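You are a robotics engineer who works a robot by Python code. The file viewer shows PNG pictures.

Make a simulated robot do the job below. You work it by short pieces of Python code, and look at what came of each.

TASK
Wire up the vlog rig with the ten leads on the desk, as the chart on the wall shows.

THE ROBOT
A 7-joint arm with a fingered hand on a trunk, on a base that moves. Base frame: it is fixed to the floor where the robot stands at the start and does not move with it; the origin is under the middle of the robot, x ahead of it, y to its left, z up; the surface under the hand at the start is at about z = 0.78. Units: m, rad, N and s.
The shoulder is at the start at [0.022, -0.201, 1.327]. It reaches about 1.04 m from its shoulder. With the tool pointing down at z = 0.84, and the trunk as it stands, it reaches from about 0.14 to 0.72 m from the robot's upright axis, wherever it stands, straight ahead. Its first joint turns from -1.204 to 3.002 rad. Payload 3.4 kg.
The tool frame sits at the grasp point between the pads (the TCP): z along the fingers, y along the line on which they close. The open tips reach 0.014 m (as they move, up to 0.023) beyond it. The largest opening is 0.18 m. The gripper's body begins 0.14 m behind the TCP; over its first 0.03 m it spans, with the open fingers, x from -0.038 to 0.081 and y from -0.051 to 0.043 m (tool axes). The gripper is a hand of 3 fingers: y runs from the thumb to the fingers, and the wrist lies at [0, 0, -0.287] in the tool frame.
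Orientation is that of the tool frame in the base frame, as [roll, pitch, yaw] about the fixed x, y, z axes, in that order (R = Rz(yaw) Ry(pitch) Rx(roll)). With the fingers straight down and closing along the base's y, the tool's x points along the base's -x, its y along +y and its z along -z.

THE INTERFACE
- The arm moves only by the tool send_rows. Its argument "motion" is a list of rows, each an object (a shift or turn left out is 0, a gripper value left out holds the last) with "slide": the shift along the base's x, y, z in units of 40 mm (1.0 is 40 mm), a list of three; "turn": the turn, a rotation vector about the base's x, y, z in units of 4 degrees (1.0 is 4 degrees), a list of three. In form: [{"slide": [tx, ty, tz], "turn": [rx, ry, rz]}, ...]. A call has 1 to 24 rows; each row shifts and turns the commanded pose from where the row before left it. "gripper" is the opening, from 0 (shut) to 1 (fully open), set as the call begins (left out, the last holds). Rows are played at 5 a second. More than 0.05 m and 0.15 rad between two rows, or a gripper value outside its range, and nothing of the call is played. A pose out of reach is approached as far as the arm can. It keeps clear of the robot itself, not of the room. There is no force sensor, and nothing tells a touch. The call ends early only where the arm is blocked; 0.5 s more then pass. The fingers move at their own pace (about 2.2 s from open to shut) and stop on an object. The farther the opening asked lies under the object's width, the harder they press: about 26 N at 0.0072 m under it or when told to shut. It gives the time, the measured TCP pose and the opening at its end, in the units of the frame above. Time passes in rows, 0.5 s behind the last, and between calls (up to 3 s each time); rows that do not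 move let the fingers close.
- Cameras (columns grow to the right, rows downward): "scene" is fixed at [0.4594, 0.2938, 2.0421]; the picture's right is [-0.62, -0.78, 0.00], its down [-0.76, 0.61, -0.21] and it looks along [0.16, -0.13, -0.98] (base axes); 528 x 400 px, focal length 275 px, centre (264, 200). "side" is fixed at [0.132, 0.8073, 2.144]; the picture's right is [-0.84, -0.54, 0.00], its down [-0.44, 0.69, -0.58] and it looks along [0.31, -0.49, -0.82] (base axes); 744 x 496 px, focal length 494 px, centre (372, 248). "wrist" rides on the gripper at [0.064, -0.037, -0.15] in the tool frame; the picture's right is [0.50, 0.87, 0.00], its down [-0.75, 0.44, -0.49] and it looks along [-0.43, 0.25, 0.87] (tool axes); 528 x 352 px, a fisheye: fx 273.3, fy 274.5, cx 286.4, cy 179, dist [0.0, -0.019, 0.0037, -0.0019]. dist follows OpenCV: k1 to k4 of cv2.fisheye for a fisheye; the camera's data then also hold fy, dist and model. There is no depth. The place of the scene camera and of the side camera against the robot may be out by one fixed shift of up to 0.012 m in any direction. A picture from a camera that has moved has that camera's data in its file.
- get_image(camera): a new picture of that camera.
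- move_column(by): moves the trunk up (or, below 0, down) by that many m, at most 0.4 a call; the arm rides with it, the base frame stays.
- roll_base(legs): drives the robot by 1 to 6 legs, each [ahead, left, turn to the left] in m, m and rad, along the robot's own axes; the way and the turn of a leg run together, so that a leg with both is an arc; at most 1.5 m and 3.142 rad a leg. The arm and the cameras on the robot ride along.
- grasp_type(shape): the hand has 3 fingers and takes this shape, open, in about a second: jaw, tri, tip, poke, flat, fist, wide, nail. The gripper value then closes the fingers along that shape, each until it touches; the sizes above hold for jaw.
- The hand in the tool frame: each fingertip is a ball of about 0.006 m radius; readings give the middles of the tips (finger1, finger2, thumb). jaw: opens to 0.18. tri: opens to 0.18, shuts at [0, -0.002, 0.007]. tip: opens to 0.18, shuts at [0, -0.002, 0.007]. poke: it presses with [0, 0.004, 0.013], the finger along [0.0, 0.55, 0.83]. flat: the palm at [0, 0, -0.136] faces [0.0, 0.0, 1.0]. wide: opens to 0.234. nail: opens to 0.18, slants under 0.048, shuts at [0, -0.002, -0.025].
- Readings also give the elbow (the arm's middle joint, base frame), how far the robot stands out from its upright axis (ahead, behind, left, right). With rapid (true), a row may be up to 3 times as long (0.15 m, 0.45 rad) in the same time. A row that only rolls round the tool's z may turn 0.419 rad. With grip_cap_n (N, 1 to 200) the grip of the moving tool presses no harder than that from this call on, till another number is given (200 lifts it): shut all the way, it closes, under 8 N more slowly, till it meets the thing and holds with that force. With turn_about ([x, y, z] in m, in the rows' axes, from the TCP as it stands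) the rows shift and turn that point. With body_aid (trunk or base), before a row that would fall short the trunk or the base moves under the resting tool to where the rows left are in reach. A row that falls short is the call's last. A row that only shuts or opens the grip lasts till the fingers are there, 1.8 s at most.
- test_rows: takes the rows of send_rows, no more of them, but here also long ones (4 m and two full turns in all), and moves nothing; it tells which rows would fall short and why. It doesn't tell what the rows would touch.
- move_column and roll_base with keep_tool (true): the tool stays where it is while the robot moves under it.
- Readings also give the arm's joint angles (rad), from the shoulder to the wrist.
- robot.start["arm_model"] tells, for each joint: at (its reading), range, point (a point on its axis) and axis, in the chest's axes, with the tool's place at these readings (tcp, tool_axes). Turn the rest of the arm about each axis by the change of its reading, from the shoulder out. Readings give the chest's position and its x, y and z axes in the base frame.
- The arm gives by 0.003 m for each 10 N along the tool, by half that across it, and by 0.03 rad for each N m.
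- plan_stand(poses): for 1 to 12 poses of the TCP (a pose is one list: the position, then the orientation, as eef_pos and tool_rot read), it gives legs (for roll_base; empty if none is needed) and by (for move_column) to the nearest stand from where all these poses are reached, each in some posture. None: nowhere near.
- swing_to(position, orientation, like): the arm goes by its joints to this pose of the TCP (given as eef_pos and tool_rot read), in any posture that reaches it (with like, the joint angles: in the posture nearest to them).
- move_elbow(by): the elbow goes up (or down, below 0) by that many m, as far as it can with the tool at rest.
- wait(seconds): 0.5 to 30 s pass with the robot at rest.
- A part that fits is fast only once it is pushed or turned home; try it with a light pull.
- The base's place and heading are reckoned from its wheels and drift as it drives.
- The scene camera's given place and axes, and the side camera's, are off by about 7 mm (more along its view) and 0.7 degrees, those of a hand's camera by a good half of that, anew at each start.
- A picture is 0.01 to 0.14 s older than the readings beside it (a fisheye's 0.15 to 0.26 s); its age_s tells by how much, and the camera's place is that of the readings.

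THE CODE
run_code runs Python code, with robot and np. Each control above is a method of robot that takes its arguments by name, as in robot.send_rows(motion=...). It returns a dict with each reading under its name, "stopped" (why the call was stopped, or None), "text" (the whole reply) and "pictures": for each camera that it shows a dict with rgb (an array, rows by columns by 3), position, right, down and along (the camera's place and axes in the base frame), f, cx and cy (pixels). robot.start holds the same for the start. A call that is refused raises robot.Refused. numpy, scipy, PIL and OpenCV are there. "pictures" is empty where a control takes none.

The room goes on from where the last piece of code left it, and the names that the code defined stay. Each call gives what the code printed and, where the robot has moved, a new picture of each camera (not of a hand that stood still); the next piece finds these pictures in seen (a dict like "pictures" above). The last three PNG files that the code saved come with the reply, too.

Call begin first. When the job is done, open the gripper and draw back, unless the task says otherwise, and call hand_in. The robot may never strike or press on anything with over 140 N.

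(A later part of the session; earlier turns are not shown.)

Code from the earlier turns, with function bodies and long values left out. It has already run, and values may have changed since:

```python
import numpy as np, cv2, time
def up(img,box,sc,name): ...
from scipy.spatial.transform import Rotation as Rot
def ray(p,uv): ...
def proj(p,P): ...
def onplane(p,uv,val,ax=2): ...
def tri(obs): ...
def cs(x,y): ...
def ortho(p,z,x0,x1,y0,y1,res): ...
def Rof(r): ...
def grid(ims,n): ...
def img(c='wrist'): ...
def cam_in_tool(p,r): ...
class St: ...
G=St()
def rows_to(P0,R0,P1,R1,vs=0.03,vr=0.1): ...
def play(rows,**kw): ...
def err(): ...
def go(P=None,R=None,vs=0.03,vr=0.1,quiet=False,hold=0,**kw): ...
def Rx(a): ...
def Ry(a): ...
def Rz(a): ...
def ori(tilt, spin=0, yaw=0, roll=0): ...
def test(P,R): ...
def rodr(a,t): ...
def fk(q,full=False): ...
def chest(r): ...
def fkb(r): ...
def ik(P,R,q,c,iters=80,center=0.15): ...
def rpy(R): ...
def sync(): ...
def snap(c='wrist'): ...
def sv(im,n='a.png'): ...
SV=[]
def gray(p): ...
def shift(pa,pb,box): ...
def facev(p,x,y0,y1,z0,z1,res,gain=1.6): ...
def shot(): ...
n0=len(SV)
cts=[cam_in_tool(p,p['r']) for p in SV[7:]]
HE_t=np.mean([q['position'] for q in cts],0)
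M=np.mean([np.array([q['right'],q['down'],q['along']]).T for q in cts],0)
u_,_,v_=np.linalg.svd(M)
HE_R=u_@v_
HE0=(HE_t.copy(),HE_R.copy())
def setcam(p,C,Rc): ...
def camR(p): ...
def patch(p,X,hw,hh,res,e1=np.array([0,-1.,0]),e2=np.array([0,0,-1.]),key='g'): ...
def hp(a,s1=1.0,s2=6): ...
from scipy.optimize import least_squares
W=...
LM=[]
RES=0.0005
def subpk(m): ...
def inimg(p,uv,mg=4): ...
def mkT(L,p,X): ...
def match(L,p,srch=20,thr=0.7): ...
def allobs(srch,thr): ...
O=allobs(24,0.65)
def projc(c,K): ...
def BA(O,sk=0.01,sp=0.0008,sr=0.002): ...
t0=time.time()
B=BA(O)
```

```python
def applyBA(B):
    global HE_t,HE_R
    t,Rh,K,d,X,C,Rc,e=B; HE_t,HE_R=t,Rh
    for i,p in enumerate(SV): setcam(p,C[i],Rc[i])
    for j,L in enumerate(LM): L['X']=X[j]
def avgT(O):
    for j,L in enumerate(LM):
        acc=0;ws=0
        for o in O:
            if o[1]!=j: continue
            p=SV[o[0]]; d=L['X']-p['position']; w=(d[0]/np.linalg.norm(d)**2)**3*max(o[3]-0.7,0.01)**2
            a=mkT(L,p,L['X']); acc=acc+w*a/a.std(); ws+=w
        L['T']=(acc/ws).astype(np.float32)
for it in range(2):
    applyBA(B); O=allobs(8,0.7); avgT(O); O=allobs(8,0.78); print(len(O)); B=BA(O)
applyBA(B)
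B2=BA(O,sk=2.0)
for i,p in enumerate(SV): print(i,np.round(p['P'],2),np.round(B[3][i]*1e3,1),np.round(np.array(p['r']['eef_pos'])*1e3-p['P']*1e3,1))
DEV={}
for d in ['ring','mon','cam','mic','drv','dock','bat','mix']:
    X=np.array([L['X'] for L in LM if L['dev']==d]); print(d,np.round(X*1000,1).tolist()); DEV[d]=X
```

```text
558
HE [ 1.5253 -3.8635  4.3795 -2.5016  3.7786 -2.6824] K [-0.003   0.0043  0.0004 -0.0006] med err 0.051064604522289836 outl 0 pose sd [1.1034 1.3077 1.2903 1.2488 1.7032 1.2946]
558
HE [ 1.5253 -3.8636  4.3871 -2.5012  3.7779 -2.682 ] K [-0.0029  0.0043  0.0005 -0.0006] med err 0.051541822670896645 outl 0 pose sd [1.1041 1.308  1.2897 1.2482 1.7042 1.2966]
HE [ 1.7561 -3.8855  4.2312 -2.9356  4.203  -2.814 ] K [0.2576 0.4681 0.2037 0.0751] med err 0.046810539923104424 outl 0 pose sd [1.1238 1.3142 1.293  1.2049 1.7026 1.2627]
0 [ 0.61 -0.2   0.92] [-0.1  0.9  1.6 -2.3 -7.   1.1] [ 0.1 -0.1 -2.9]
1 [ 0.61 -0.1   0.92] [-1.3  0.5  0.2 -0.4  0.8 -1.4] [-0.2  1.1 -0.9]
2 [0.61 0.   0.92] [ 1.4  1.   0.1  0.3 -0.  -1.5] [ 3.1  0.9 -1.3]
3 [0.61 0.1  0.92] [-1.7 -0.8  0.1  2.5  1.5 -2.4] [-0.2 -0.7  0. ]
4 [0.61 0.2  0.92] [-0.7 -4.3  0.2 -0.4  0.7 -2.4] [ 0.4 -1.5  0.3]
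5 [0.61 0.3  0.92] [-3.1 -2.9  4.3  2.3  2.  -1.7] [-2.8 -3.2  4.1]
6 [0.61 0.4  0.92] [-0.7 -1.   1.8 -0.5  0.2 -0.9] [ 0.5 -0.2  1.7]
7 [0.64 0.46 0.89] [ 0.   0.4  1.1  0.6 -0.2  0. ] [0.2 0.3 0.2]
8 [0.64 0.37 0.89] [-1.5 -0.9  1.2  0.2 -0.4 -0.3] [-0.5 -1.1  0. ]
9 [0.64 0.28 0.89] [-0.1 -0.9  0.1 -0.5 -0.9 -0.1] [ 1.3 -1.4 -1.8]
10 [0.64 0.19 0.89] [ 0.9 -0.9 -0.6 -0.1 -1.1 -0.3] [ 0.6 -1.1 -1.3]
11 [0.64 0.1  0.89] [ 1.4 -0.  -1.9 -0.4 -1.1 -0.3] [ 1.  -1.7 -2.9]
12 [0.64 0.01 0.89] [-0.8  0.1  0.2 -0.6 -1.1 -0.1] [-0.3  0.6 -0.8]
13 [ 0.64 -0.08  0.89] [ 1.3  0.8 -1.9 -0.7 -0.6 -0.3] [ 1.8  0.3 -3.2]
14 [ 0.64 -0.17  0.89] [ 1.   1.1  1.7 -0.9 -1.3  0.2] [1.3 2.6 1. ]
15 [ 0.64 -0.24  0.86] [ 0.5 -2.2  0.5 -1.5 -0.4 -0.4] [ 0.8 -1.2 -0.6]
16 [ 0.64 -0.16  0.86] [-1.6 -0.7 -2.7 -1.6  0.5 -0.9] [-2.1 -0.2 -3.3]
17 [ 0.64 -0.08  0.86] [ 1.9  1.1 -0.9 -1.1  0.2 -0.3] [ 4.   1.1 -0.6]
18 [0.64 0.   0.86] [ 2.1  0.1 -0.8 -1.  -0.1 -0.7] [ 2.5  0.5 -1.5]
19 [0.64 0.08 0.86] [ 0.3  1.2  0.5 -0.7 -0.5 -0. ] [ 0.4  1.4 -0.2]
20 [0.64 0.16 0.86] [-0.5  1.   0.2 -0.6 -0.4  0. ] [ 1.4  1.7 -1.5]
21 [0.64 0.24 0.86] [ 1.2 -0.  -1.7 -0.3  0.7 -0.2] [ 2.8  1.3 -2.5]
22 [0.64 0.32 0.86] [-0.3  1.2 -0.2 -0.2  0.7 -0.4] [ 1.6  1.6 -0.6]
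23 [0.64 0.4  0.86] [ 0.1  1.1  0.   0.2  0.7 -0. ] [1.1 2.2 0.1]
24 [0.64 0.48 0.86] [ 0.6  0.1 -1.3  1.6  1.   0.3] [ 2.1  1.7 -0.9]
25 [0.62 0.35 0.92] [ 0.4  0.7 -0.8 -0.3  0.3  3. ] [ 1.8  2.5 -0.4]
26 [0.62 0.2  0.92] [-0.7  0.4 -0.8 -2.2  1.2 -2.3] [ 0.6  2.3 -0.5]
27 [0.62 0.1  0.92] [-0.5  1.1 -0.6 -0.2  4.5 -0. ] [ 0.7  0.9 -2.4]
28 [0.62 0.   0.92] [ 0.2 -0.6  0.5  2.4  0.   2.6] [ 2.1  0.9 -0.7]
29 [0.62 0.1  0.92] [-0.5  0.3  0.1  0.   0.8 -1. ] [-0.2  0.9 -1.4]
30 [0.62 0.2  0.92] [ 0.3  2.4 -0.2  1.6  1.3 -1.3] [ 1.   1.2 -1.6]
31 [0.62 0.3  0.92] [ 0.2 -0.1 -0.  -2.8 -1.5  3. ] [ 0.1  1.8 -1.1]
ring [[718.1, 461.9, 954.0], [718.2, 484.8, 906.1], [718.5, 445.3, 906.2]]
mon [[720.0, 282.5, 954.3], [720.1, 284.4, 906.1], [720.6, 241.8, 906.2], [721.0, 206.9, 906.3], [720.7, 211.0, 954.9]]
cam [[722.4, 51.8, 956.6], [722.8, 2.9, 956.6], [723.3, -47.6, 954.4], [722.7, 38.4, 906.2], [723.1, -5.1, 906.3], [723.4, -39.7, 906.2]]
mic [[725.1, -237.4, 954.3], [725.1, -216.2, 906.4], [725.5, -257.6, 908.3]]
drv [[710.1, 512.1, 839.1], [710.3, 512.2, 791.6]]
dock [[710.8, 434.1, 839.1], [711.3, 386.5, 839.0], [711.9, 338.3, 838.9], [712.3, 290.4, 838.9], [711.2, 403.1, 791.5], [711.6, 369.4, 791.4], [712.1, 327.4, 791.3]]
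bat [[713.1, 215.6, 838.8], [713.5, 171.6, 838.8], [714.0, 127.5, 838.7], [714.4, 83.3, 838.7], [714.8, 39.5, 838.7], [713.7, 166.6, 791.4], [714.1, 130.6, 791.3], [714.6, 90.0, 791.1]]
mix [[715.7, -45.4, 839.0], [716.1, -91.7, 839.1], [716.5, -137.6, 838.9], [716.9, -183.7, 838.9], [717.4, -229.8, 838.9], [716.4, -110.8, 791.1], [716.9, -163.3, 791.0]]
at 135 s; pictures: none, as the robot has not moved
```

```python
def toolpose(p):
    C,Rc=p['given']; Ra=Rc@HE0[1].T; Pa=C-Ra@HE0[0]
    Rb=Rof(p['r']); Pb=np.array(p['r']['eef_pos'])
    u,_,v=np.linalg.svd(Ra+Rb)
    return (Pa+Pb)/2,u@v,Pa-Pb,Rot.from_matrix(Ra@Rb.T).as_rotvec()
dd=np.array([np.r_[toolpose(p)[2],toolpose(p)[3]] for p in SV]); print(dd.std(0)*1e3,dd.mean(0)*1e3)
for p in SV:
    p['Pc'],p['Rc']=p['P'],p['R']
    p['P'],p['R']=toolpose(p)[:2]
B=BA(O,sp=0.0006,sr=0.0015); applyBA(B)
print(np.round(B[3]*1e3,1))
for d in DEV: DEV[d]=np.array([L['X'] for L in LM if L['dev']==d])
lo=np.vstack([DEV[d] for d in ['drv','dock','bat','mix']]); hi=np.vstack([DEV[d] for d in ['ring','mon','cam','mic']])
for A in (lo,hi):
    M=np.c_[np.ones(len(A)),A[:,1],A[:,2]-A[:,2].mean()]; co=np.linalg.lstsq(M,A[:,0],rcond=None)[0]; print(co,np.std(M@co-A[:,0]))
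cl=np.polyfit(lo[:,1],lo[:,0],1); ch=np.polyfit(hi[:,1],hi[:,0],1); print(cl,ch)
def mosaic(co,y0,y1,z0,z1,res):
    ys=y1-res*np.arange(int(round((y1-y0)/res))); zs=z1-res*np.arange(int(round((z1-z0)/res)))
    Zg,Yg=np.meshgrid(zs,ys,indexing='ij'); X=np.stack([np.polyval(co,Yg.ravel()),Yg.ravel(),Zg.ravel()],1)
    acc=[];ws=[]
    for p in SV:
        uv=proj(p,X).astype(np.float32); d=X-p['position']; n=np.linalg.norm(d,axis=1)
        w=(np.maximum(d[:,0],0)/n**3)**2*inimg(p,uv)*(d@p['along']>0)
        acc.append(cv2.remap(p['rgb'],uv[:,0].reshape(Yg.shape),uv[:,1].reshape(Yg.shape),cv2.INTER_CUBIC).astype(np.float32)); ws.append(w.reshape(Yg.shape))
    acc=np.array(acc); ws=np.array(ws,np.float32)
    m=(acc*ws[...,None]).sum(0)/(ws.sum(0)[...,None]+1e-9)
    for it in range(5):
        r=np.array([cv2.GaussianBlur(np.linalg.norm(a-m,axis=2),(0,0),4) for a in acc])
        w2=ws/(1+(r/10)**2)**2
        m=(acc*w2[...,None]).sum(0)/(w2.sum(0)[...,None]+1e-9)
    return m
ML=mosaic(cl,-0.28,0.56,0.775,0.865,0.00025); MH=mosaic(ch,-0.28,0.56,0.89,0.98,0.00025)
def g8(m,g=2.0): return np.clip(m*g,0,255).astype(np.uint8)
sv(np.vstack([g8(MH[:,:1680]),g8(ML[:,:1680]),g8(MH[:,1680:]),g8(ML[:,1680:])]))
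```

```text
[0.8043 0.7753 0.8633 1.1499 1.4193 0.9413] [ 0.2122 -0.2875  0.481  -0.1422  0.1365 -0.1769]
HE [ 1.4983 -3.1354  1.7118 -0.9548  2.7654 -1.4975] K [-0.0026  0.0044  0.0004 -0.    ] med err 0.05056319439934467 outl 0 pose sd [0.5123 0.5504 0.6885 1.0673 1.182  0.8749]
[[ 1.3  0.7  2.9 -4.1 -5.5  1.3]
 [-0.1 -0.1 -0.2 -1.2  0.6  0.3]
 [-0.5  0.1  0.3 -1.4  0.3  0.3]
 [-0.4  0.2 -0.7  0.1  0.8  0.6]
 [ 0.3 -2.  -0.5 -0.4  1.1 -1.3]
 [ 0.4  0.4 -0.3 -0.6  1.  -0.7]
 [ 0.1  0.1  0.4 -0.5  0.2  0.3]
 [ 0.3  0.1  0.2  1.8 -0.3 -1.2]
 [-0.5  0.2 -0.3  0.9  0.2  0.1]
 [-0.6  0.8  0.7 -0.  -0.4 -1.1]
 [ 0.6 -0.3  0.1  1.1 -0.6 -1.1]
 [ 0.7  0.7 -0.6  0.1 -0.3 -1.5]
 [ 0.5 -0.1 -0.7 -0.2 -0.3 -1.8]
 [ 0.1 -0.1 -0.4  1.  -0.3 -1.4]
 [ 0.4 -1.  -0.8  0.  -0.5 -1. ]
 [-0.1 -0.2 -0.4 -0.7  0.2 -0. ]
 [ 0.2 -0.2 -0.6 -0.8  0.7 -0.4]
 [-0.6  0.5 -0.8 -0.6  1.2  0.8]
 [ 0.6  0.7 -0.6  0.   0.7 -0.3]
 [ 0.8 -0.1  0.4 -1.   0.2  0.4]
 [-0.2  0.2 -0.  -0.7  0.2  0. ]
 [-0.5 -0.6 -0.1  0.6  1.  -0.3]
 [-0.2  0.2  0.3 -0.1  0.8 -0.1]
 [-0.4  0.2  0.2  0.4  0.6  0. ]
 [-0.  -0.5 -0.   1.4  0.7  0.2]
 [-0.1 -0.4  0.   0.6 -0.6  0. ]
 [-0.4 -0.5 -0.4 -0.2 -0.8  1. ]
 [-0.   0.3  0.5  0.5  0.9 -0.9]
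 [-1.  -0.  -0.1  0.6 -0.9  0.2]
 [-0.2  0.2  0.3 -0.5  0.2  1.7]
 [-1.   0.7  0.   1.5 -0.2  0.6]
 [ 0.5 -0.4  0.9  0.5 -1.4  1.3]]
[ 0.7139 -0.0089 -0.0021] 4.598071200242376e-05
[ 0.7217 -0.0089 -0.0032] 3.620337942495173e-05
[-0.0089  0.7139] [-0.0089  0.7217]
at 135 s; pictures: a.png
```

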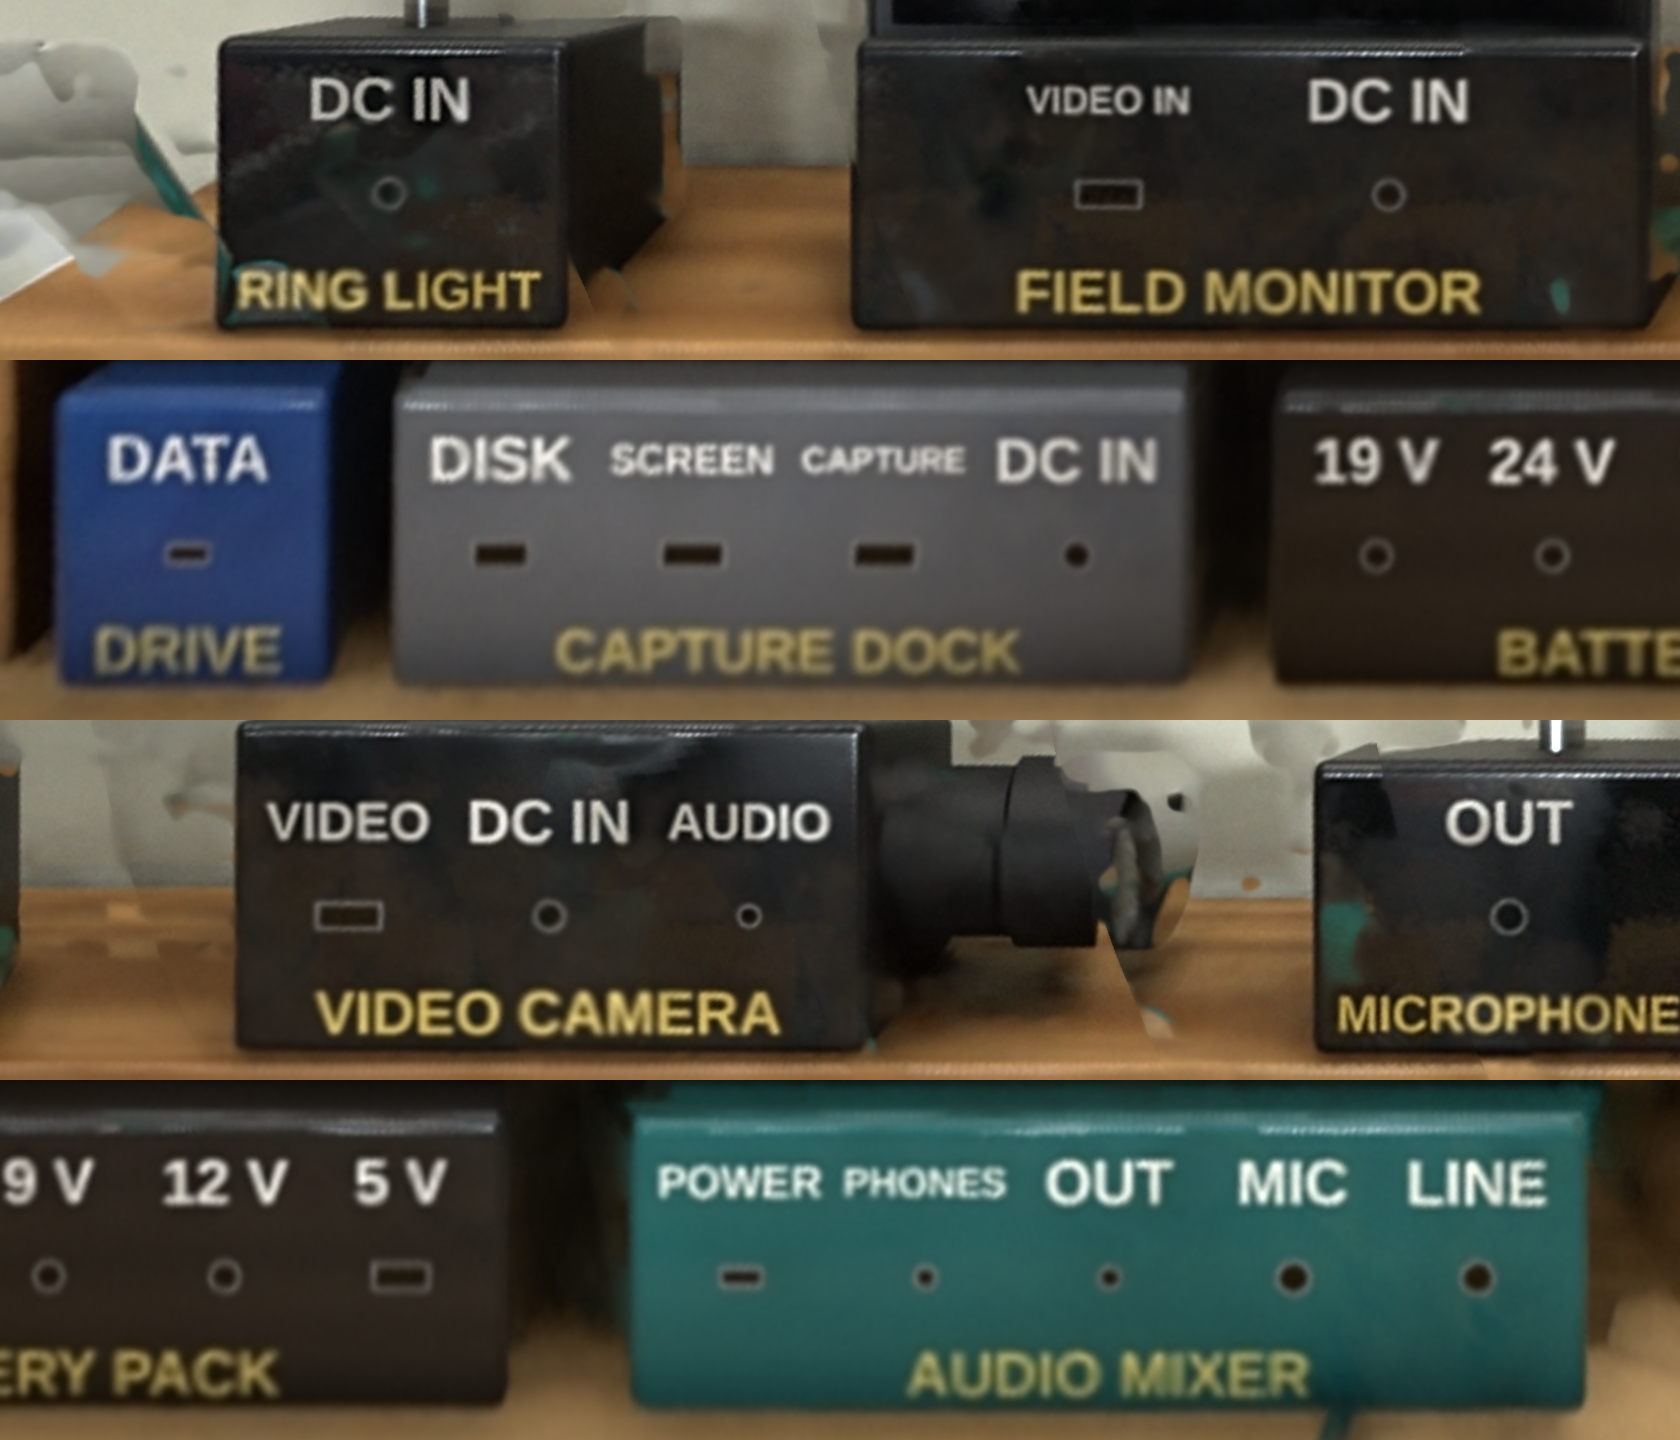

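```python
SK={}
def sock(name,M,co,ztop,u,v):
    g=M.mean(2).astype(np.float32)
    a=hp(g,1,12); hw,hh=42,24
    t=a[v-hh:v+hh+1,u-hw:u+hw+1][::-1,::-1].copy()
    k=subpk(cv2.matchTemplate(a[v-hh-10:v+hh+11,u-hw-10:u+hw+11],t,cv2.TM_CCOEFF_NORMED))
    uu=u+(k[0]-10)/2; vv=v+(k[1]-10)/2
    y=0.56-uu*0.00025; SK[name]=np.array([np.polyval(co,y),y,ztop-vv*0.00025]); print(name,np.round(SK[name]*1e3,2),round(float(k[2]),2))
for n,u,v in [('ring_dc',389,193),('mon_vid',1108,194),('mon_dc',1388,194),('cam_vid',1680+349,196),('cam_dc',1680+549,196),('cam_aud',1680+749,196),('mic_out',1680+1509,197)]: sock(n,MH,ch,0.98,u,v)
for n,u,v in [('drv_data',188,193),('dock_disk',500,193),('dock_screen',692,194),('dock_cap',884,194),('dock_dc',1076,195),('b19',1377,195),('b24',1552,195),('b9',1680+49,196),('b12',1680+225,196),('b5',1680+401,196),('mix_pow',1680+741,197),('mix_ph',1680+925,197),('mix_out',1680+1109,197),('mix_mic',1680+1293,197),('mix_line',1680+1477,197)]: sock(n,ML,cl,0.865,u,v)
def topv(p,z,x0,x1,y0,y1,res,gain=1.6):
    xs=x1-res*np.arange(int(round((x1-x0)/res))); ys=y1-res*np.arange(int(round((y1-y0)/res)))
    X,Y=np.meshgrid(xs,ys,indexing='ij')
    uv=proj(p,np.stack([X.ravel(),Y.ravel(),np.full(X.size,z)],1)).astype(np.float32)
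    return np.clip(cv2.remap(p['rgb'],uv[:,0].reshape(X.shape),uv[:,1].reshape(X.shape),cv2.INTER_CUBIC)*gain,0,255).astype(np.uint8)
sv(grid([topv(SV[i],0.789,0.54,0.73,yc-0.1,yc+0.1,0.00033) for i,yc in [(16,-0.19),(18,0.02),(19,0.05),(22,0.32),(23,0.45),(24,0.5)]],3))
import pickle
pickle.dump(dict(SK=SK,LM=LM,HE=(HE_t,HE_R),HE0=HE0),open('map.pkl','wb'))
```

```text
ring_dc [717.61 462.92 931.74] 0.94
mon_vid [719.22 282.95 931.48] 0.98
mon_dc [719.84 212.9  931.35] 0.97
cam_vid [721.27  52.88 931.07] 0.97
cam_dc [721.72   2.75 931.1 ] 0.98
cam_aud [722.17 -47.16 931.07] 0.96
mic_out [ 723.86 -237.21  930.89] 0.97
drv_data [709.4  513.11 816.66] 0.98
dock_disk [710.09 434.9  816.46] 0.99
dock_screen [710.51 386.92 816.43] 0.99
dock_cap [710.94 338.98 816.37] 1.0
dock_dc [711.36 290.95 816.23] 0.99
b19 [712.03 215.91 816.12] 0.99
b24 [712.42 171.96 816.1 ] 0.99
b9 [712.81 127.91 816.07] 0.99
b12 [713.2   83.92 815.95] 0.98
b5 [713.59  39.84 815.86] 0.97
mix_pow [714.34 -45.17 815.79] 0.99
mix_ph [714.75 -91.27 815.69] 0.98
mix_out [ 715.15 -137.36  815.64] 0.98
mix_mic [ 715.56 -183.32  815.61] 0.99
mix_line [ 715.97 -229.3   815.61] 0.97
at 135 s; pictures: a.png
```

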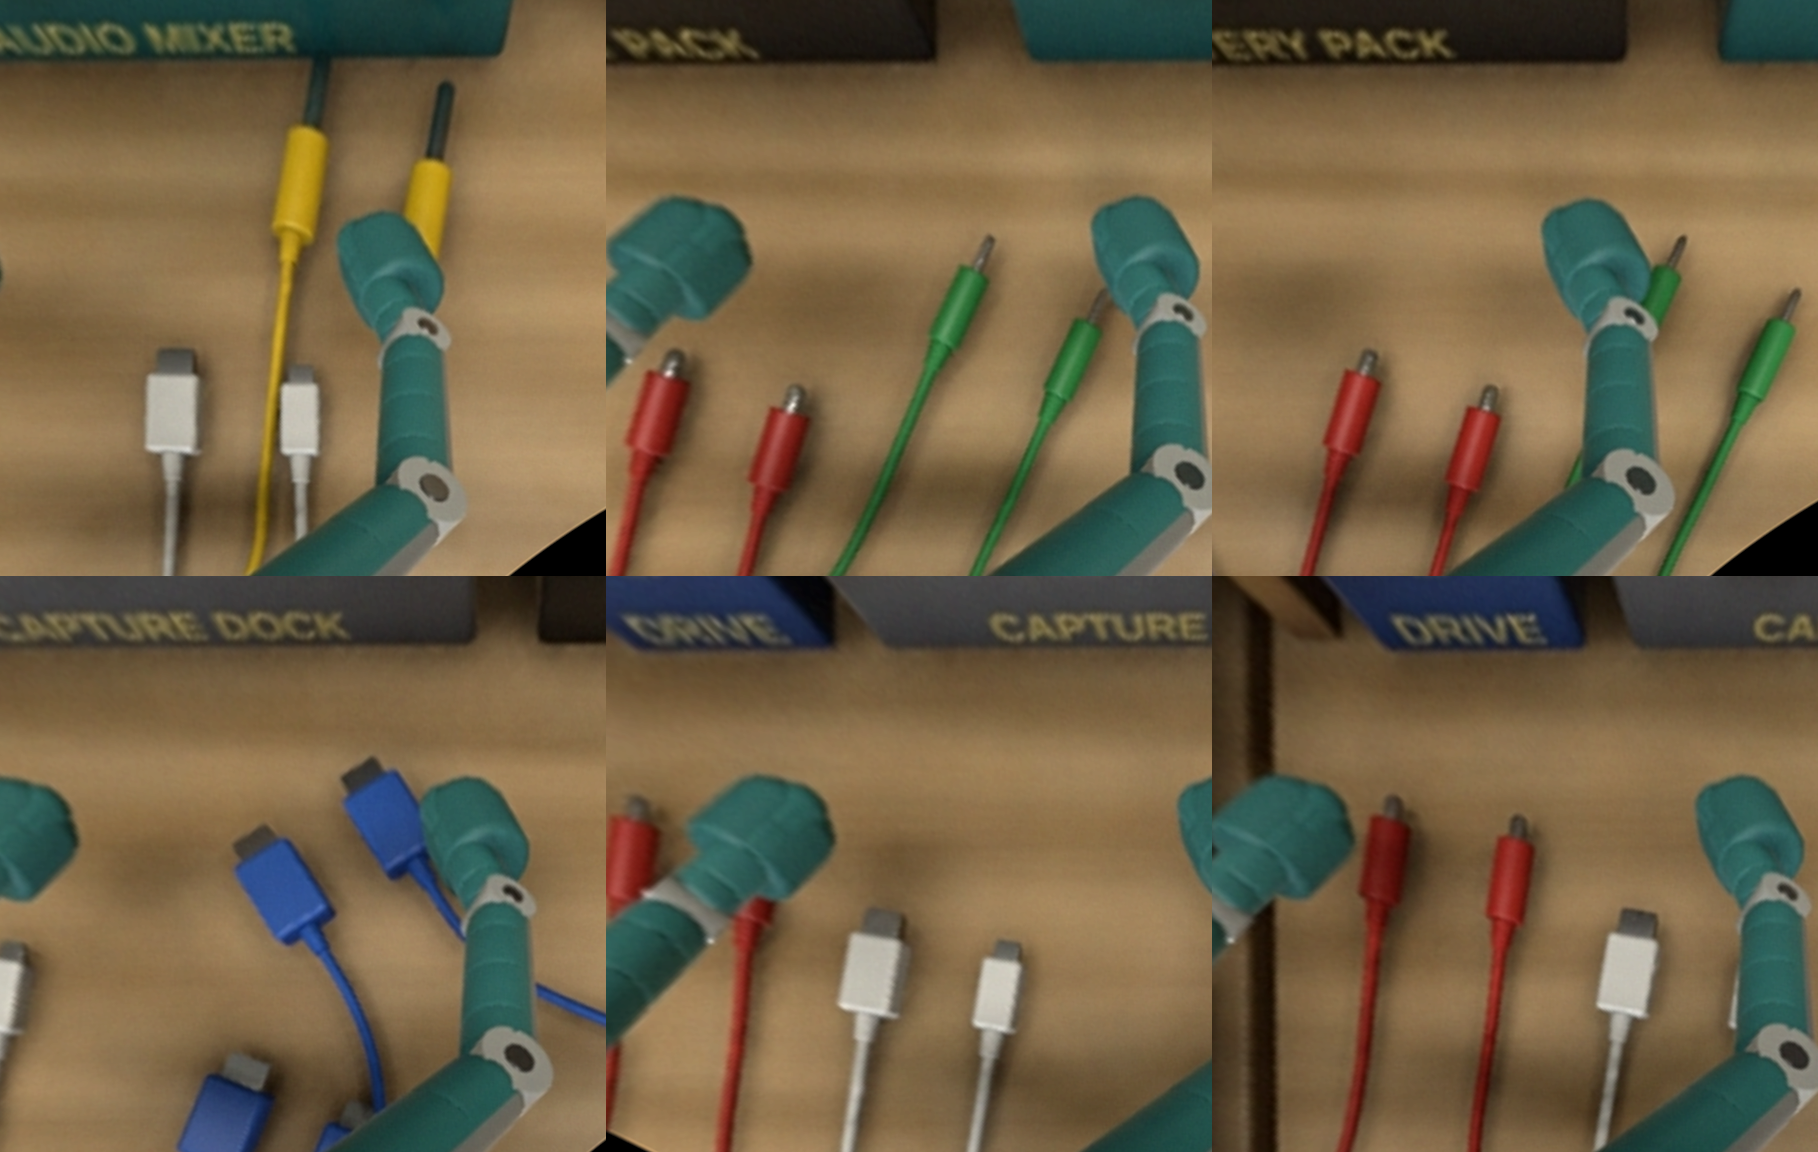

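```python
def localize(p,verbose=True,srch=14):
    Pt,Rt=toolpose(p)[:2]; Pt=Pt+G.off
    setcam(p,Pt+Rt@HE_t,Rt@HE_R)
    K0=np.array([273.3,274.5,286.4,179.0]); x=np.zeros(6); n=0; med=0; cov=np.eye(6)
    for it in range(2):
        ob=[(L['X'],m[0],m[1]) for L in LM for m in [match(L,p,srch if it==0 else 6,0.72)] if m]
        n=len(ob)
        if n==0: break
        X=np.array([o[0] for o in ob]); U=np.array([o[1] for o in ob]); sg=np.array([0.07+0.6*(1-o[2]) for o in ob])[:,None]
        def cam(x):
            R=Rot.from_rotvec(x[3:]*1e-3).as_matrix()@Rt; return Pt+x[:3]*1e-3+R@HE_t,R@HE_R,R
        def f(x):
            C,Rc,_=cam(x); e=(projc((X-C)@Rc,K0)-U)/sg
            nr=np.linalg.norm(e,axis=1,keepdims=True); e=e*np.sqrt(4*np.log1p(nr**2/4))/np.maximum(nr,1e-9)
            return np.r_[e.ravel(),x[:3]/G.sp,x[3:]/1.8]
        if it==0:
            x=least_squares(lambda x:np.r_[((projc((X-cam(x)[0])@cam(x)[1],K0)-U)/0.3).ravel(),x[:3]/G.sp,x[3:]/1.8],x,loss='soft_l1').x
        so=least_squares(f,x); x=so.x; cov=np.linalg.inv(so.jac.T@so.jac)
        C,Rc,R=cam(x); setcam(p,C,Rc); med=np.median(np.linalg.norm(projc((X-C)@Rc,K0)-U,axis=1))
    p['Rt']=camR(p)@HE_R.T; p['Pt']=p['position']-p['Rt']@HE_t; p['nlm']=n; p['sd']=np.sqrt(np.diag(cov))[:3]
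    if verbose: print('loc n',n,'med',round(med,2),'vs reading',np.round(x,1),'sd',np.round(p['sd'],2),'vs cmd',np.round((p['Pt']-p['P'])*1e3,2),np.round(np.degrees(Rot.from_matrix(p['Rt']@p['R'].T).as_rotvec()),2))
    return p
G.off=np.zeros(3); G.sp=0.7
def look(w=0.5,verbose=True):
    if w: G.r=robot.wait(seconds=w)
    p=snap(); p['given']=(p['position'].copy(),camR(p)); p['g']=gray(p)
    G.p=localize(p,verbose); return p
def zdesk(y): return 0.7835+0.0014*y
def zoom(p,c,hw=70,hh=60,sc=7,gain=1.7):
    x0,y0=int(c[0])-hw,int(c[1])-hh
    M=np.array([[1/sc,0,x0],[0,1/sc,y0]])
    o=cv2.warpAffine(p['rgb'],M,(2*hw*sc,2*hh*sc),flags=cv2.INTER_CUBIC|cv2.WARP_INVERSE_MAP)
    o=np.clip(o.astype(np.float32)*gain,0,255).astype(np.uint8)
    return o,(lambda uv:(np.atleast_2d(uv)-[x0,y0])*sc),(lambda q:np.array(q,float)/sc+[x0,y0])
def tips_w(p): return p['Pt']+np.array(p['r']['fingertips'])@p['Rt'].T
go([0.60,0.12,0.88],ori(50,90,-14),gripper=0.15)
go([0.585,0.056,0.825],ori(50,90,-14))
p=look(); print(G.r['fingertips'],G.r['width'])
o,fw,bw=zoom(p,(290,165),90,75,6)
for t in tips_w(p):
    u=fw(proj(p,t))[0]; cv2.circle(o,tuple(np.round(u).astype(int)),int(0.006/np.linalg.norm(t-p['position'])*273*6),(255,0,0),1)
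sv(o)
```

```text
go [0.6  0.12 0.88] err mm [ 0.   2.3 -0.1] deg [ 0.15 -0.09  0.41] w 0.0265 t 136.5
go [0.585 0.056 0.825] err mm [-0.5  4.2 -1.7] deg [ 0.27 -0.12  0.41] w 0.0272 t 137.7
loc n 12 med 0.04 vs reading [-1.2 -0.1 -0.2  0.9  0.4 -0.5] sd [0.14 0.09 0.13] vs cmd [-1.11  3.59 -2.37] [ 0.23 -0.04  0.29]
[[0.0172, 0.0108, 0.0069], [-0.0171, 0.0103, 0.0069], [0.0, -0.0196, 0.0071]] 0.0272
at 138 s; pictures: scene, wrist, side, a.png
```

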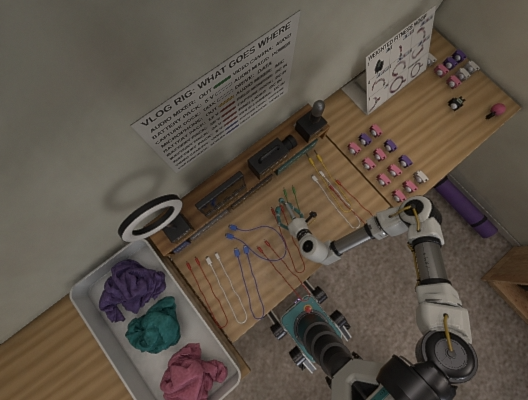

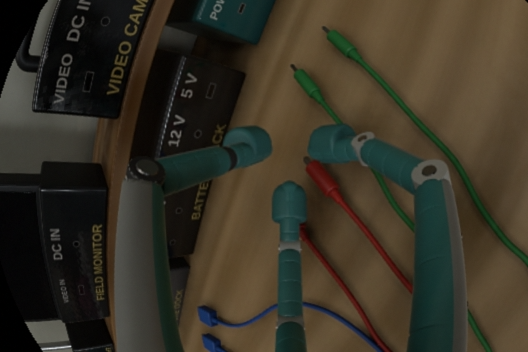

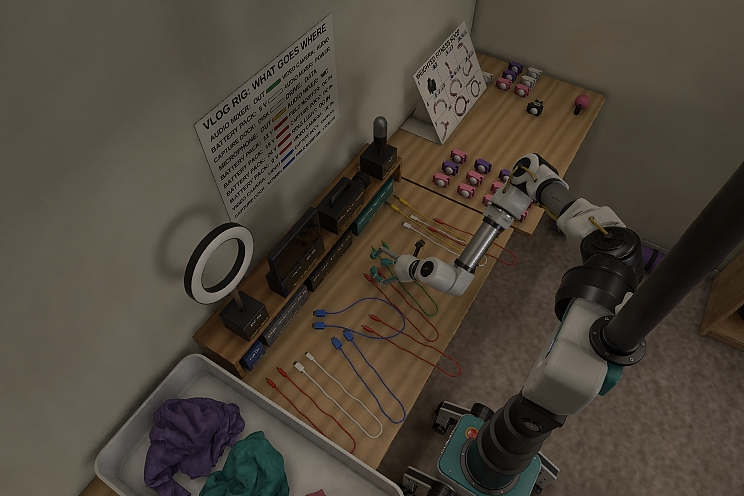

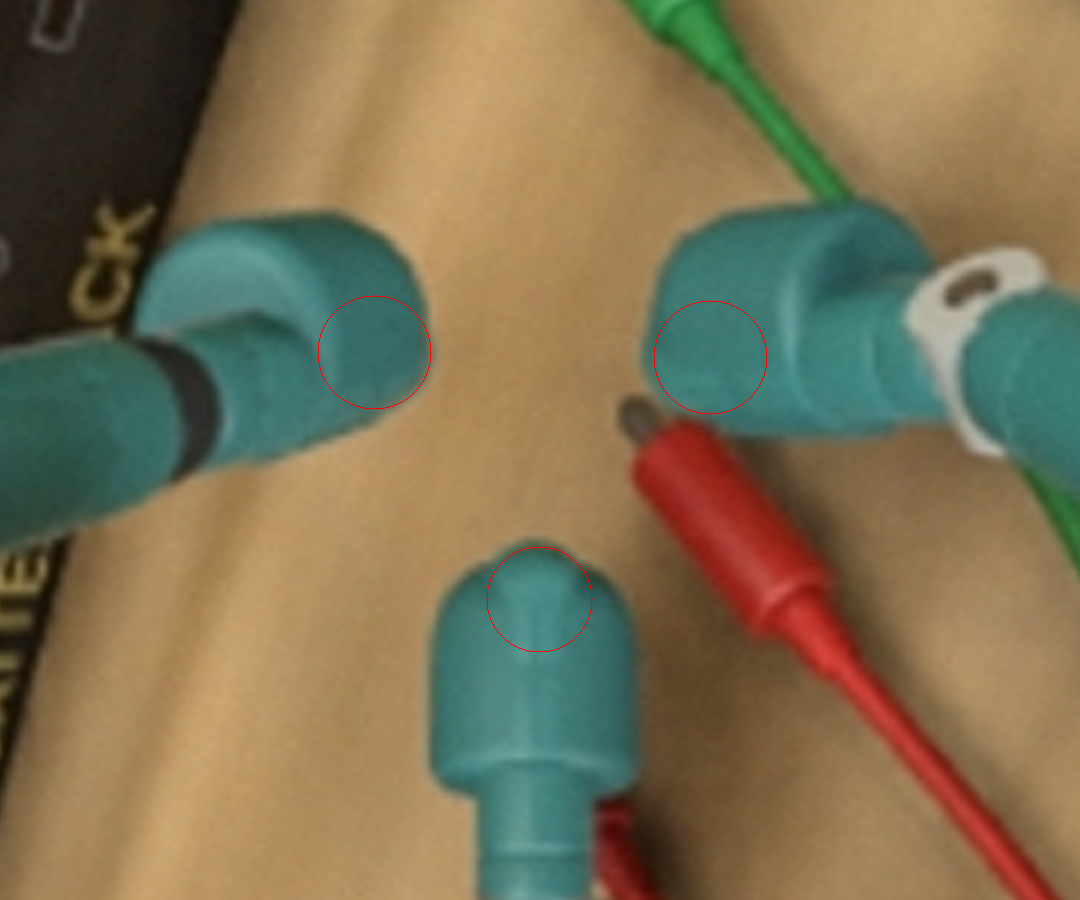

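```python
def rebase(p=None):
    p=p or G.p; G.P=p['Pt'].copy(); G.R=p['Rt'].copy()
def fshift(pa,pb):
    out=[]
    for box in [(335,130,375,160),(280,215,300,260),(205,140,245,172)]:
        try: out.append(shift(pa,pb,box))
        except Exception: out.append([np.nan,np.nan])
    return np.round(np.array(out).ravel(),2)
rebase()
go([0.64,0.16,0.83],ori(50,90,0),gripper=0.1)
go([0.64,0.16,0.81],ori(50,90,0))
p=look(); rebase(); pa=p
z=0.81
for k in range(14):
    z=0.806-k*0.001 if k<14 else z
    go([0.64,0.16,z],quiet=True); p=look(0.5,False)
    t=tips_w(p)
    print(round(z,4),np.round((p['Pt']-G.P)*1e3,2),'tip h',np.round((t[:,2]-zdesk(0.16))*1e3,1),fshift(pa,p),p['nlm'])
    if np.nanmax(np.abs(fshift(pa,p)[:4]))>0.6 or p['Pt'][2]-G.P[2]>0.002: break
```

```text
go [0.64 0.16 0.83] err mm [ 3.1  0.9 -0.7] deg [-0.23  0.35 -0.18] w 0.0192 t 139.6
go [0.64 0.16 0.81] err mm [ 3.9 -1.4 -0.6] deg [-0.23  0.23 -0.18] w 0.0192 t 140.3
loc n 15 med 0.06 vs reading [ 0.2  0.4  0.7  1.3 -0.4  0.8] sd [0.07 0.04 0.08] vs cmd [ 4.09 -1.19 -0.54] [-0.17  0.32  0.01]
0.806 [0.25 0.33 0.82] tip h [13.2 12.6 31.1] [ 0.01 -0.01 -0.02  0.04 -0.02  0.01] 15
0.805 [-1.07 -0.42  1.25] tip h [12.6 12.1 30.5] [ 0.02 -0.03 -0.04  0.05 -0.01  0.05] 15
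0.804 [-0.96 -0.56  1.94] tip h [12.3 11.7 30.2] [-0.    0.01 -0.01  0.05 -0.01  0.05] 15
0.803 [-0.97 -0.7   2.88] tip h [12.2 11.7 30.2] [ 0.05 -0.02 -0.03  0.02 -0.02  0.04] 15
at 145 s; pictures: scene, wrist, side
```

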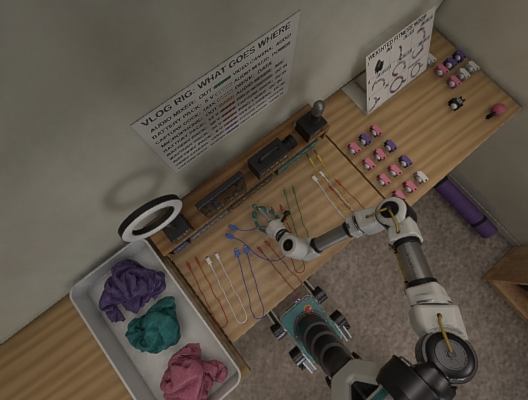

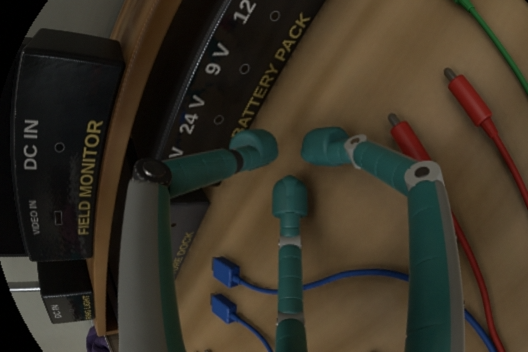

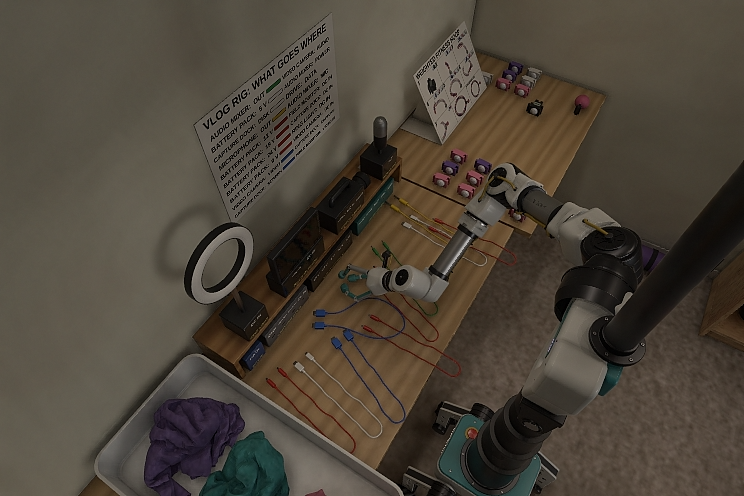

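```python
go([0.64,0.16,0.83],quiet=True); p=look()
def steps(d,n):
    for k in range(n):
        go(G.P+np.array(d)*1e-3,quiet=True); p=look(0.5,False)
        print(np.round((G.P-[0.64,0.16,0.83])*1e3,1),'act',np.round((p['Pt']-[0.64,0.16,0.83])*1e3,2),np.round(np.degrees(Rot.from_matrix(p['Rt']@G.R.T).as_rotvec()),2),G.r['joint angles'],G.r['chest position'])
steps([0,0,-1],8); steps([0,0,1],6); steps([0,1,0],5); steps([0,-1,0],5); steps([1,0,0],5); steps([-1,0,0],5)
```

```text
loc n 17 med 0.06 vs reading [ 0.6 -0.3  0.4  0.5  0.2  0.8] sd [0.06 0.04 0.08] vs cmd [-2.   -0.32  1.45] [-0.   -0.03 -0.01]
[ 0.  0. -1.] act [-1.31  0.13  0.93] [ 0.   -0.02 -0.01] [1.161, 0.705, -2.059, 1.82, -0.052, -1.075, -1.185] [0.0047, 0.2902, 1.3269]
[ 0.  0. -2.] act [-1.21 -0.09 -0.5 ] [-0.01 -0.02 -0.01] [1.159, 0.705, -2.061, 1.817, -0.054, -1.073, -1.185] [0.0047, 0.2902, 1.3269]
[ 0.  0. -3.] act [-1.84 -0.08 -1.89] [-0.01 -0.01  0.  ] [1.155, 0.703, -2.061, 1.815, -0.058, -1.073, -1.182] [0.0047, 0.2902, 1.3269]
[ 0.  0. -4.] act [-1.83 -0.02 -1.86] [-0.01 -0.01  0.  ] [1.155, 0.703, -2.061, 1.815, -0.058, -1.073, -1.182] [0.0046, 0.2902, 1.3269]
[ 0.  0. -5.] act [-1.74 -0.29 -3.3 ] [-0.01 -0.02 -0.01] [1.154, 0.703, -2.061, 1.812, -0.059, -1.07, -1.182] [0.0047, 0.2902, 1.3269]
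[ 0.  0. -6.] act [-1.61  0.44 -4.91] [-0.01 -0.01 -0.01] [1.15, 0.7, -2.059, 1.806, -0.061, -1.07, -1.18] [0.0047, 0.2902, 1.3269]
[ 0.  0. -7.] act [-2.22 -0.46 -5.37] [-0.   -0.02  0.01] [1.148, 0.702, -2.061, 1.808, -0.063, -1.068, -1.178] [0.0046, 0.2902, 1.3269]
[ 0.  0. -8.] act [-2.91 -0.3  -5.66] [-0.01 -0.03 -0.01] [1.148, 0.7, -2.061, 1.806, -0.065, -1.07, -1.178] [0.0046, 0.2902, 1.3269]
[ 0.  0. -7.] act [-2.76 -0.01 -5.2 ] [-0.   -0.02  0.  ] [1.148, 0.702, -2.059, 1.808, -0.063, -1.072, -1.178] [0.0046, 0.2902, 1.3269]
[ 0.  0. -6.] act [-2.64 -0.34 -4.44] [-0.   -0.02  0.  ] [1.15, 0.703, -2.059, 1.81, -0.063, -1.072, -1.18] [0.0046, 0.2902, 1.3269]
[ 0.  0. -5.] act [-2.49 -0.66 -2.73] [ 0.   -0.03 -0.  ] [1.152, 0.705, -2.059, 1.815, -0.059, -1.072, -1.182] [0.0046, 0.2902, 1.3269]
[ 0.  0. -4.] act [-2.51 -0.69 -2.8 ] [-0.   -0.03 -0.  ] [1.152, 0.705, -2.059, 1.815, -0.059, -1.072, -1.182] [0.0046, 0.2902, 1.3269]
[ 0.  0. -3.] act [-2.41 -0.97 -1.05] [-0.   -0.01 -0.01] [1.155, 0.707, -2.058, 1.819, -0.058, -1.073, -1.185] [0.0046, 0.2902, 1.3269]
[ 0.  0. -2.] act [-2.45  0.09 -0.39] [-0.01 -0.01 -0.02] [1.155, 0.705, -2.058, 1.82, -0.056, -1.077, -1.185] [0.0046, 0.2902, 1.3269]
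[ 0.  1. -2.] act [-2.51  1.28 -0.77] [-0.01 -0.02 -0.01] [1.154, 0.703, -2.058, 1.819, -0.056, -1.079, -1.185] [0.0047, 0.2902, 1.3269]
[ 0.  2. -2.] act [-1.83  2.78 -0.56] [ 0.   -0.02 -0.01] [1.154, 0.7, -2.056, 1.817, -0.052, -1.079, -1.187] [0.0047, 0.2902, 1.3269]
[ 0.  3. -2.] act [-2.26  2.95  0.41] [ 0.   -0.02 -0.01] [1.155, 0.7, -2.056, 1.82, -0.052, -1.082, -1.187] [0.0046, 0.2902, 1.3269]
[ 0.  4. -2.] act [-2.31  3.91  0.07] [-0.   -0.02 -0.02] [1.155, 0.698, -2.056, 1.82, -0.051, -1.082, -1.187] [0.0047, 0.2902, 1.3269]
[ 0.  5. -2.] act [-2.32  4.07  0.06] [-0.   -0.02 -0.  ] [1.155, 0.698, -2.056, 1.82, -0.051, -1.082, -1.187] [0.0046, 0.2902, 1.3269]
[ 0.  4. -2.] act [-2.31  4.02  0.07] [-0.   -0.02 -0.01] [1.155, 0.698, -2.056, 1.82, -0.051, -1.082, -1.187] [0.0047, 0.2902, 1.3269]
[ 0.  3. -2.] act [-2.32  2.33 -0.52] [-0.   -0.02  0.  ] [1.154, 0.702, -2.056, 1.819, -0.054, -1.079, -1.187] [0.0046, 0.2902, 1.3269]
[ 0.  2. -2.] act [-2.33  2.21 -0.56] [-0.01 -0.01 -0.01] [1.154, 0.702, -2.056, 1.819, -0.054, -1.079, -1.187] [0.0047, 0.2902, 1.3269]
[ 0.  1. -2.] act [-2.11  1.71 -0.19] [-0.   -0.01 -0.  ] [1.154, 0.703, -2.056, 1.819, -0.054, -1.079, -1.187] [0.0046, 0.2902, 1.3269]
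[ 0.  0. -2.] act [-1.86 -0.03  0.41] [-0.01 -0.01 -0.  ] [1.155, 0.707, -2.056, 1.82, -0.054, -1.075, -1.189] [0.0046, 0.2902, 1.3269]
[ 1.  0. -2.] act [-0.95  0.24 -0.33] [ 0.01 -0.02 -0.  ] [1.154, 0.705, -2.054, 1.815, -0.054, -1.073, -1.189] [0.0047, 0.2902, 1.3269]
[ 2.  0. -2.] act [ 0.69 -0.14  0.03] [-0.01 -0.01 -0.01] [1.155, 0.703, -2.054, 1.813, -0.051, -1.07, -1.19] [0.0047, 0.2902, 1.3269]
[ 3.  0. -2.] act [ 0.82 -0.23 -0.26] [-0.   -0.02  0.  ] [1.155, 0.703, -2.054, 1.812, -0.052, -1.068, -1.19] [0.0047, 0.2902, 1.3269]
[ 4.  0. -2.] act [ 0.87 -0.5  -0.6 ] [-0.01 -0.01 -0.01] [1.155, 0.703, -2.054, 1.812, -0.052, -1.068, -1.19] [0.0047, 0.2902, 1.3269]
[ 5.  0. -2.] act [3.11 0.17 0.13] [-0.01 -0.02 -0.02] [1.157, 0.702, -2.053, 1.806, -0.047, -1.066, -1.192] [0.0047, 0.2902, 1.3269]
[ 4.  0. -2.] act [2.41 0.6  0.78] [-0.02 -0.01 -0.01] [1.157, 0.702, -2.053, 1.81, -0.047, -1.068, -1.192] [0.0047, 0.2902, 1.3269]
[ 3.  0. -2.] act [1.07 0.14 0.42] [-0.01 -0.01 -0.01] [1.155, 0.703, -2.053, 1.813, -0.051, -1.07, -1.192] [0.0046, 0.2902, 1.3269]
[ 2.  0. -2.] act [-0.17 -0.53 -0.3 ] [-0.   -0.01 -0.01] [1.154, 0.705, -2.053, 1.815, -0.054, -1.072, -1.19] [0.0046, 0.2902, 1.3269]
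[ 1.  0. -2.] act [-1.21 -0.2   0.05] [-0.02 -0.03 -0.01] [1.164, 0.703, -2.068, 1.817, -0.054, -1.073, -1.18] [0.0047, 0.2908, 1.3272]
[ 0.  0. -2.] act [-2.53 -0.55  0.65] [-0.02 -0.01 -0.  ] [1.164, 0.707, -2.068, 1.822, -0.054, -1.075, -1.18] [0.0047, 0.2908, 1.3272]
at 180 s; pictures: scene, wrist, side
```

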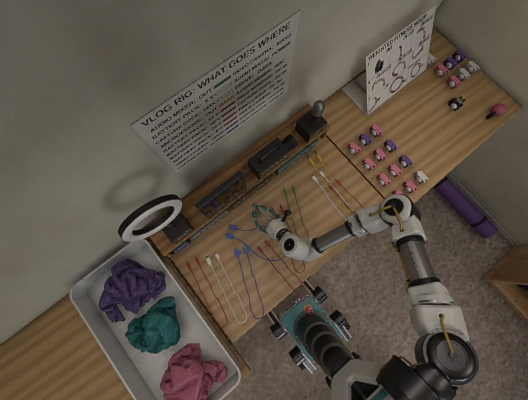

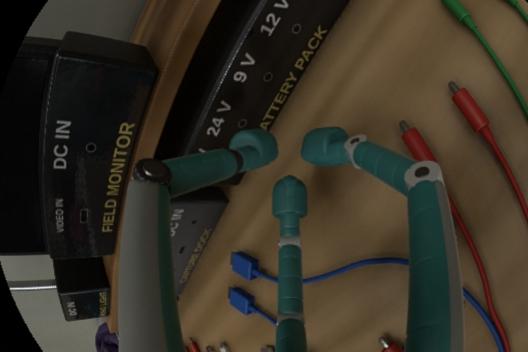

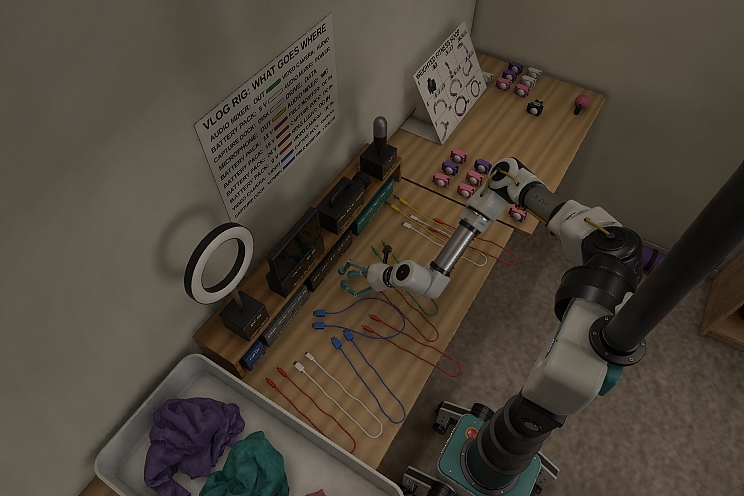

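```python
D=[([-1.31,0.13,0.93],[1.161,0.705,-2.059,1.82,-0.052,-1.075,-1.185]),
([-1.21,-0.09,-0.5],[1.159,0.705,-2.061,1.817,-0.054,-1.073,-1.185]),
([-1.84,-0.08,-1.89],[1.155,0.703,-2.061,1.815,-0.058,-1.073,-1.182]),
([-1.74,-0.29,-3.3],[1.154,0.703,-2.061,1.812,-0.059,-1.07,-1.182]),
([-1.61,0.44,-4.91],[1.15,0.7,-2.059,1.806,-0.061,-1.07,-1.18]),
([-2.22,-0.46,-5.37],[1.148,0.702,-2.061,1.808,-0.063,-1.068,-1.178]),
([-2.91,-0.3,-5.66],[1.148,0.7,-2.061,1.806,-0.065,-1.07,-1.178]),
([-2.76,-0.01,-5.2],[1.148,0.702,-2.059,1.808,-0.063,-1.072,-1.178]),
([-2.49,-0.66,-2.73],[1.152,0.705,-2.059,1.815,-0.059,-1.072,-1.182]),
([-2.45,0.09,-0.39],[1.155,0.705,-2.058,1.82,-0.056,-1.077,-1.185]),
([-1.83,2.78,-0.56],[1.154,0.7,-2.056,1.817,-0.052,-1.079,-1.187]),
([-2.31,3.91,0.07],[1.155,0.698,-2.056,1.82,-0.051,-1.082,-1.187]),
([-0.95,0.24,-0.33],[1.154,0.705,-2.054,1.815,-0.054,-1.073,-1.189]),
([0.69,-0.14,0.03],[1.155,0.703,-2.054,1.813,-0.051,-1.07,-1.19]),
([3.11,0.17,0.13],[1.157,0.702,-2.053,1.806,-0.047,-1.066,-1.192]),
([2.41,0.6,0.78],[1.157,0.702,-2.053,1.81,-0.047,-1.068,-1.192])]
QS=np.radians(0.1)
def deq(q): return np.round(np.array(q)/QS)*QS
for a,q in D:
    P,R=fk(deq(q)); P0,R0_=fk(deq(D[0][1]))
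    print(np.round((P-P0)*1e3,2),np.round(np.array(a)-D[0][0],2),np.round((P-P0)*1e3-np.array(a)+D[0][0],2),np.round(np.degrees(Rot.from_matrix(R@R0_.T).as_rotvec()),2),np.abs(deq(q)-q).max())
```

```text
[0. 0. 0.] [0. 0. 0.] [0. 0. 0.] [0. 0. 0.] 0.0004885173533089038
[-0.24 -1.18 -1.88] [ 0.1  -0.22 -1.43] [-0.34 -0.96 -0.45] [-0.15  0.05  0.02] 0.00037748997651276817
[-1.15 -0.21 -3.39] [-0.53 -0.21 -2.82] [-0.62 -0.   -0.57] [-0.05  0.05  0.03] 0.00041209639983885715
[-0.94 -0.67 -4.64] [-0.43 -0.42 -4.23] [-0.51 -0.25 -0.41] [-0.08  0.08  0.09] 0.00041209639983885715
[-0.39  0.1  -5.91] [-0.3   0.31 -5.84] [-0.09 -0.21 -0.07] [-0.06  0.02  0.03] 0.0004885173533089038
[-2.27 -0.03 -7.49] [-0.91 -0.59 -6.3 ] [-1.36  0.56 -1.19] [0.02 0.18 0.1 ] 0.0004266478122689765
[-1.52  0.27 -7.05] [-1.6  -0.43 -6.59] [ 0.08  0.7  -0.46] [-0.08  0.03  0.11] 0.0004266478122689765
[-1.43 -0.69 -6.41] [-1.45 -0.14 -6.13] [ 0.02 -0.55 -0.28] [-0.03  0.04 -0.07] 0.0004885173533089038
[-2.12 -0.6  -4.6 ] [-1.18 -0.79 -3.66] [-0.94  0.19 -0.94] [0.02 0.14 0.03] 0.0004885173533089038
[-1.51  0.23 -1.58] [-1.14 -0.04 -1.32] [-0.37  0.27 -0.26] [-0.02  0.03  0.01] 0.0004079648202461872
[-1.18  2.   -2.55] [-0.52  2.65 -1.49] [-0.66 -0.65 -1.06] [-0.06  0.12 -0.  ] 0.00038652226750435226
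[-1.53  3.78 -1.26] [-1.    3.78 -0.86] [-0.53 -0.   -0.4 ] [0.   0.1  0.03] 0.0004079648202461872
[ 0.13 -0.92 -2.1 ] [ 0.36  0.11 -1.26] [-0.23 -1.03 -0.84] [-0.09  0.06 -0.04] 0.0004307793918616465
[ 0.87  0.11 -2.11] [ 2.   -0.27 -0.9 ] [-1.13  0.38 -1.21] [-0.04  0.16  0.07] 0.0004079648202461872
[ 3.93 -0.99 -1.65] [ 4.42  0.04 -0.8 ] [-0.49 -1.03 -0.85] [-0.11  0.09 -0.05] 0.0004927996546681968
[ 2.9   0.15 -1.29] [ 3.72  0.47 -0.15] [-0.82 -0.32 -1.14] [-0.04  0.12  0.02] 0.0004927996546681968
at 180 s; pictures: none, as the robot has not moved
```

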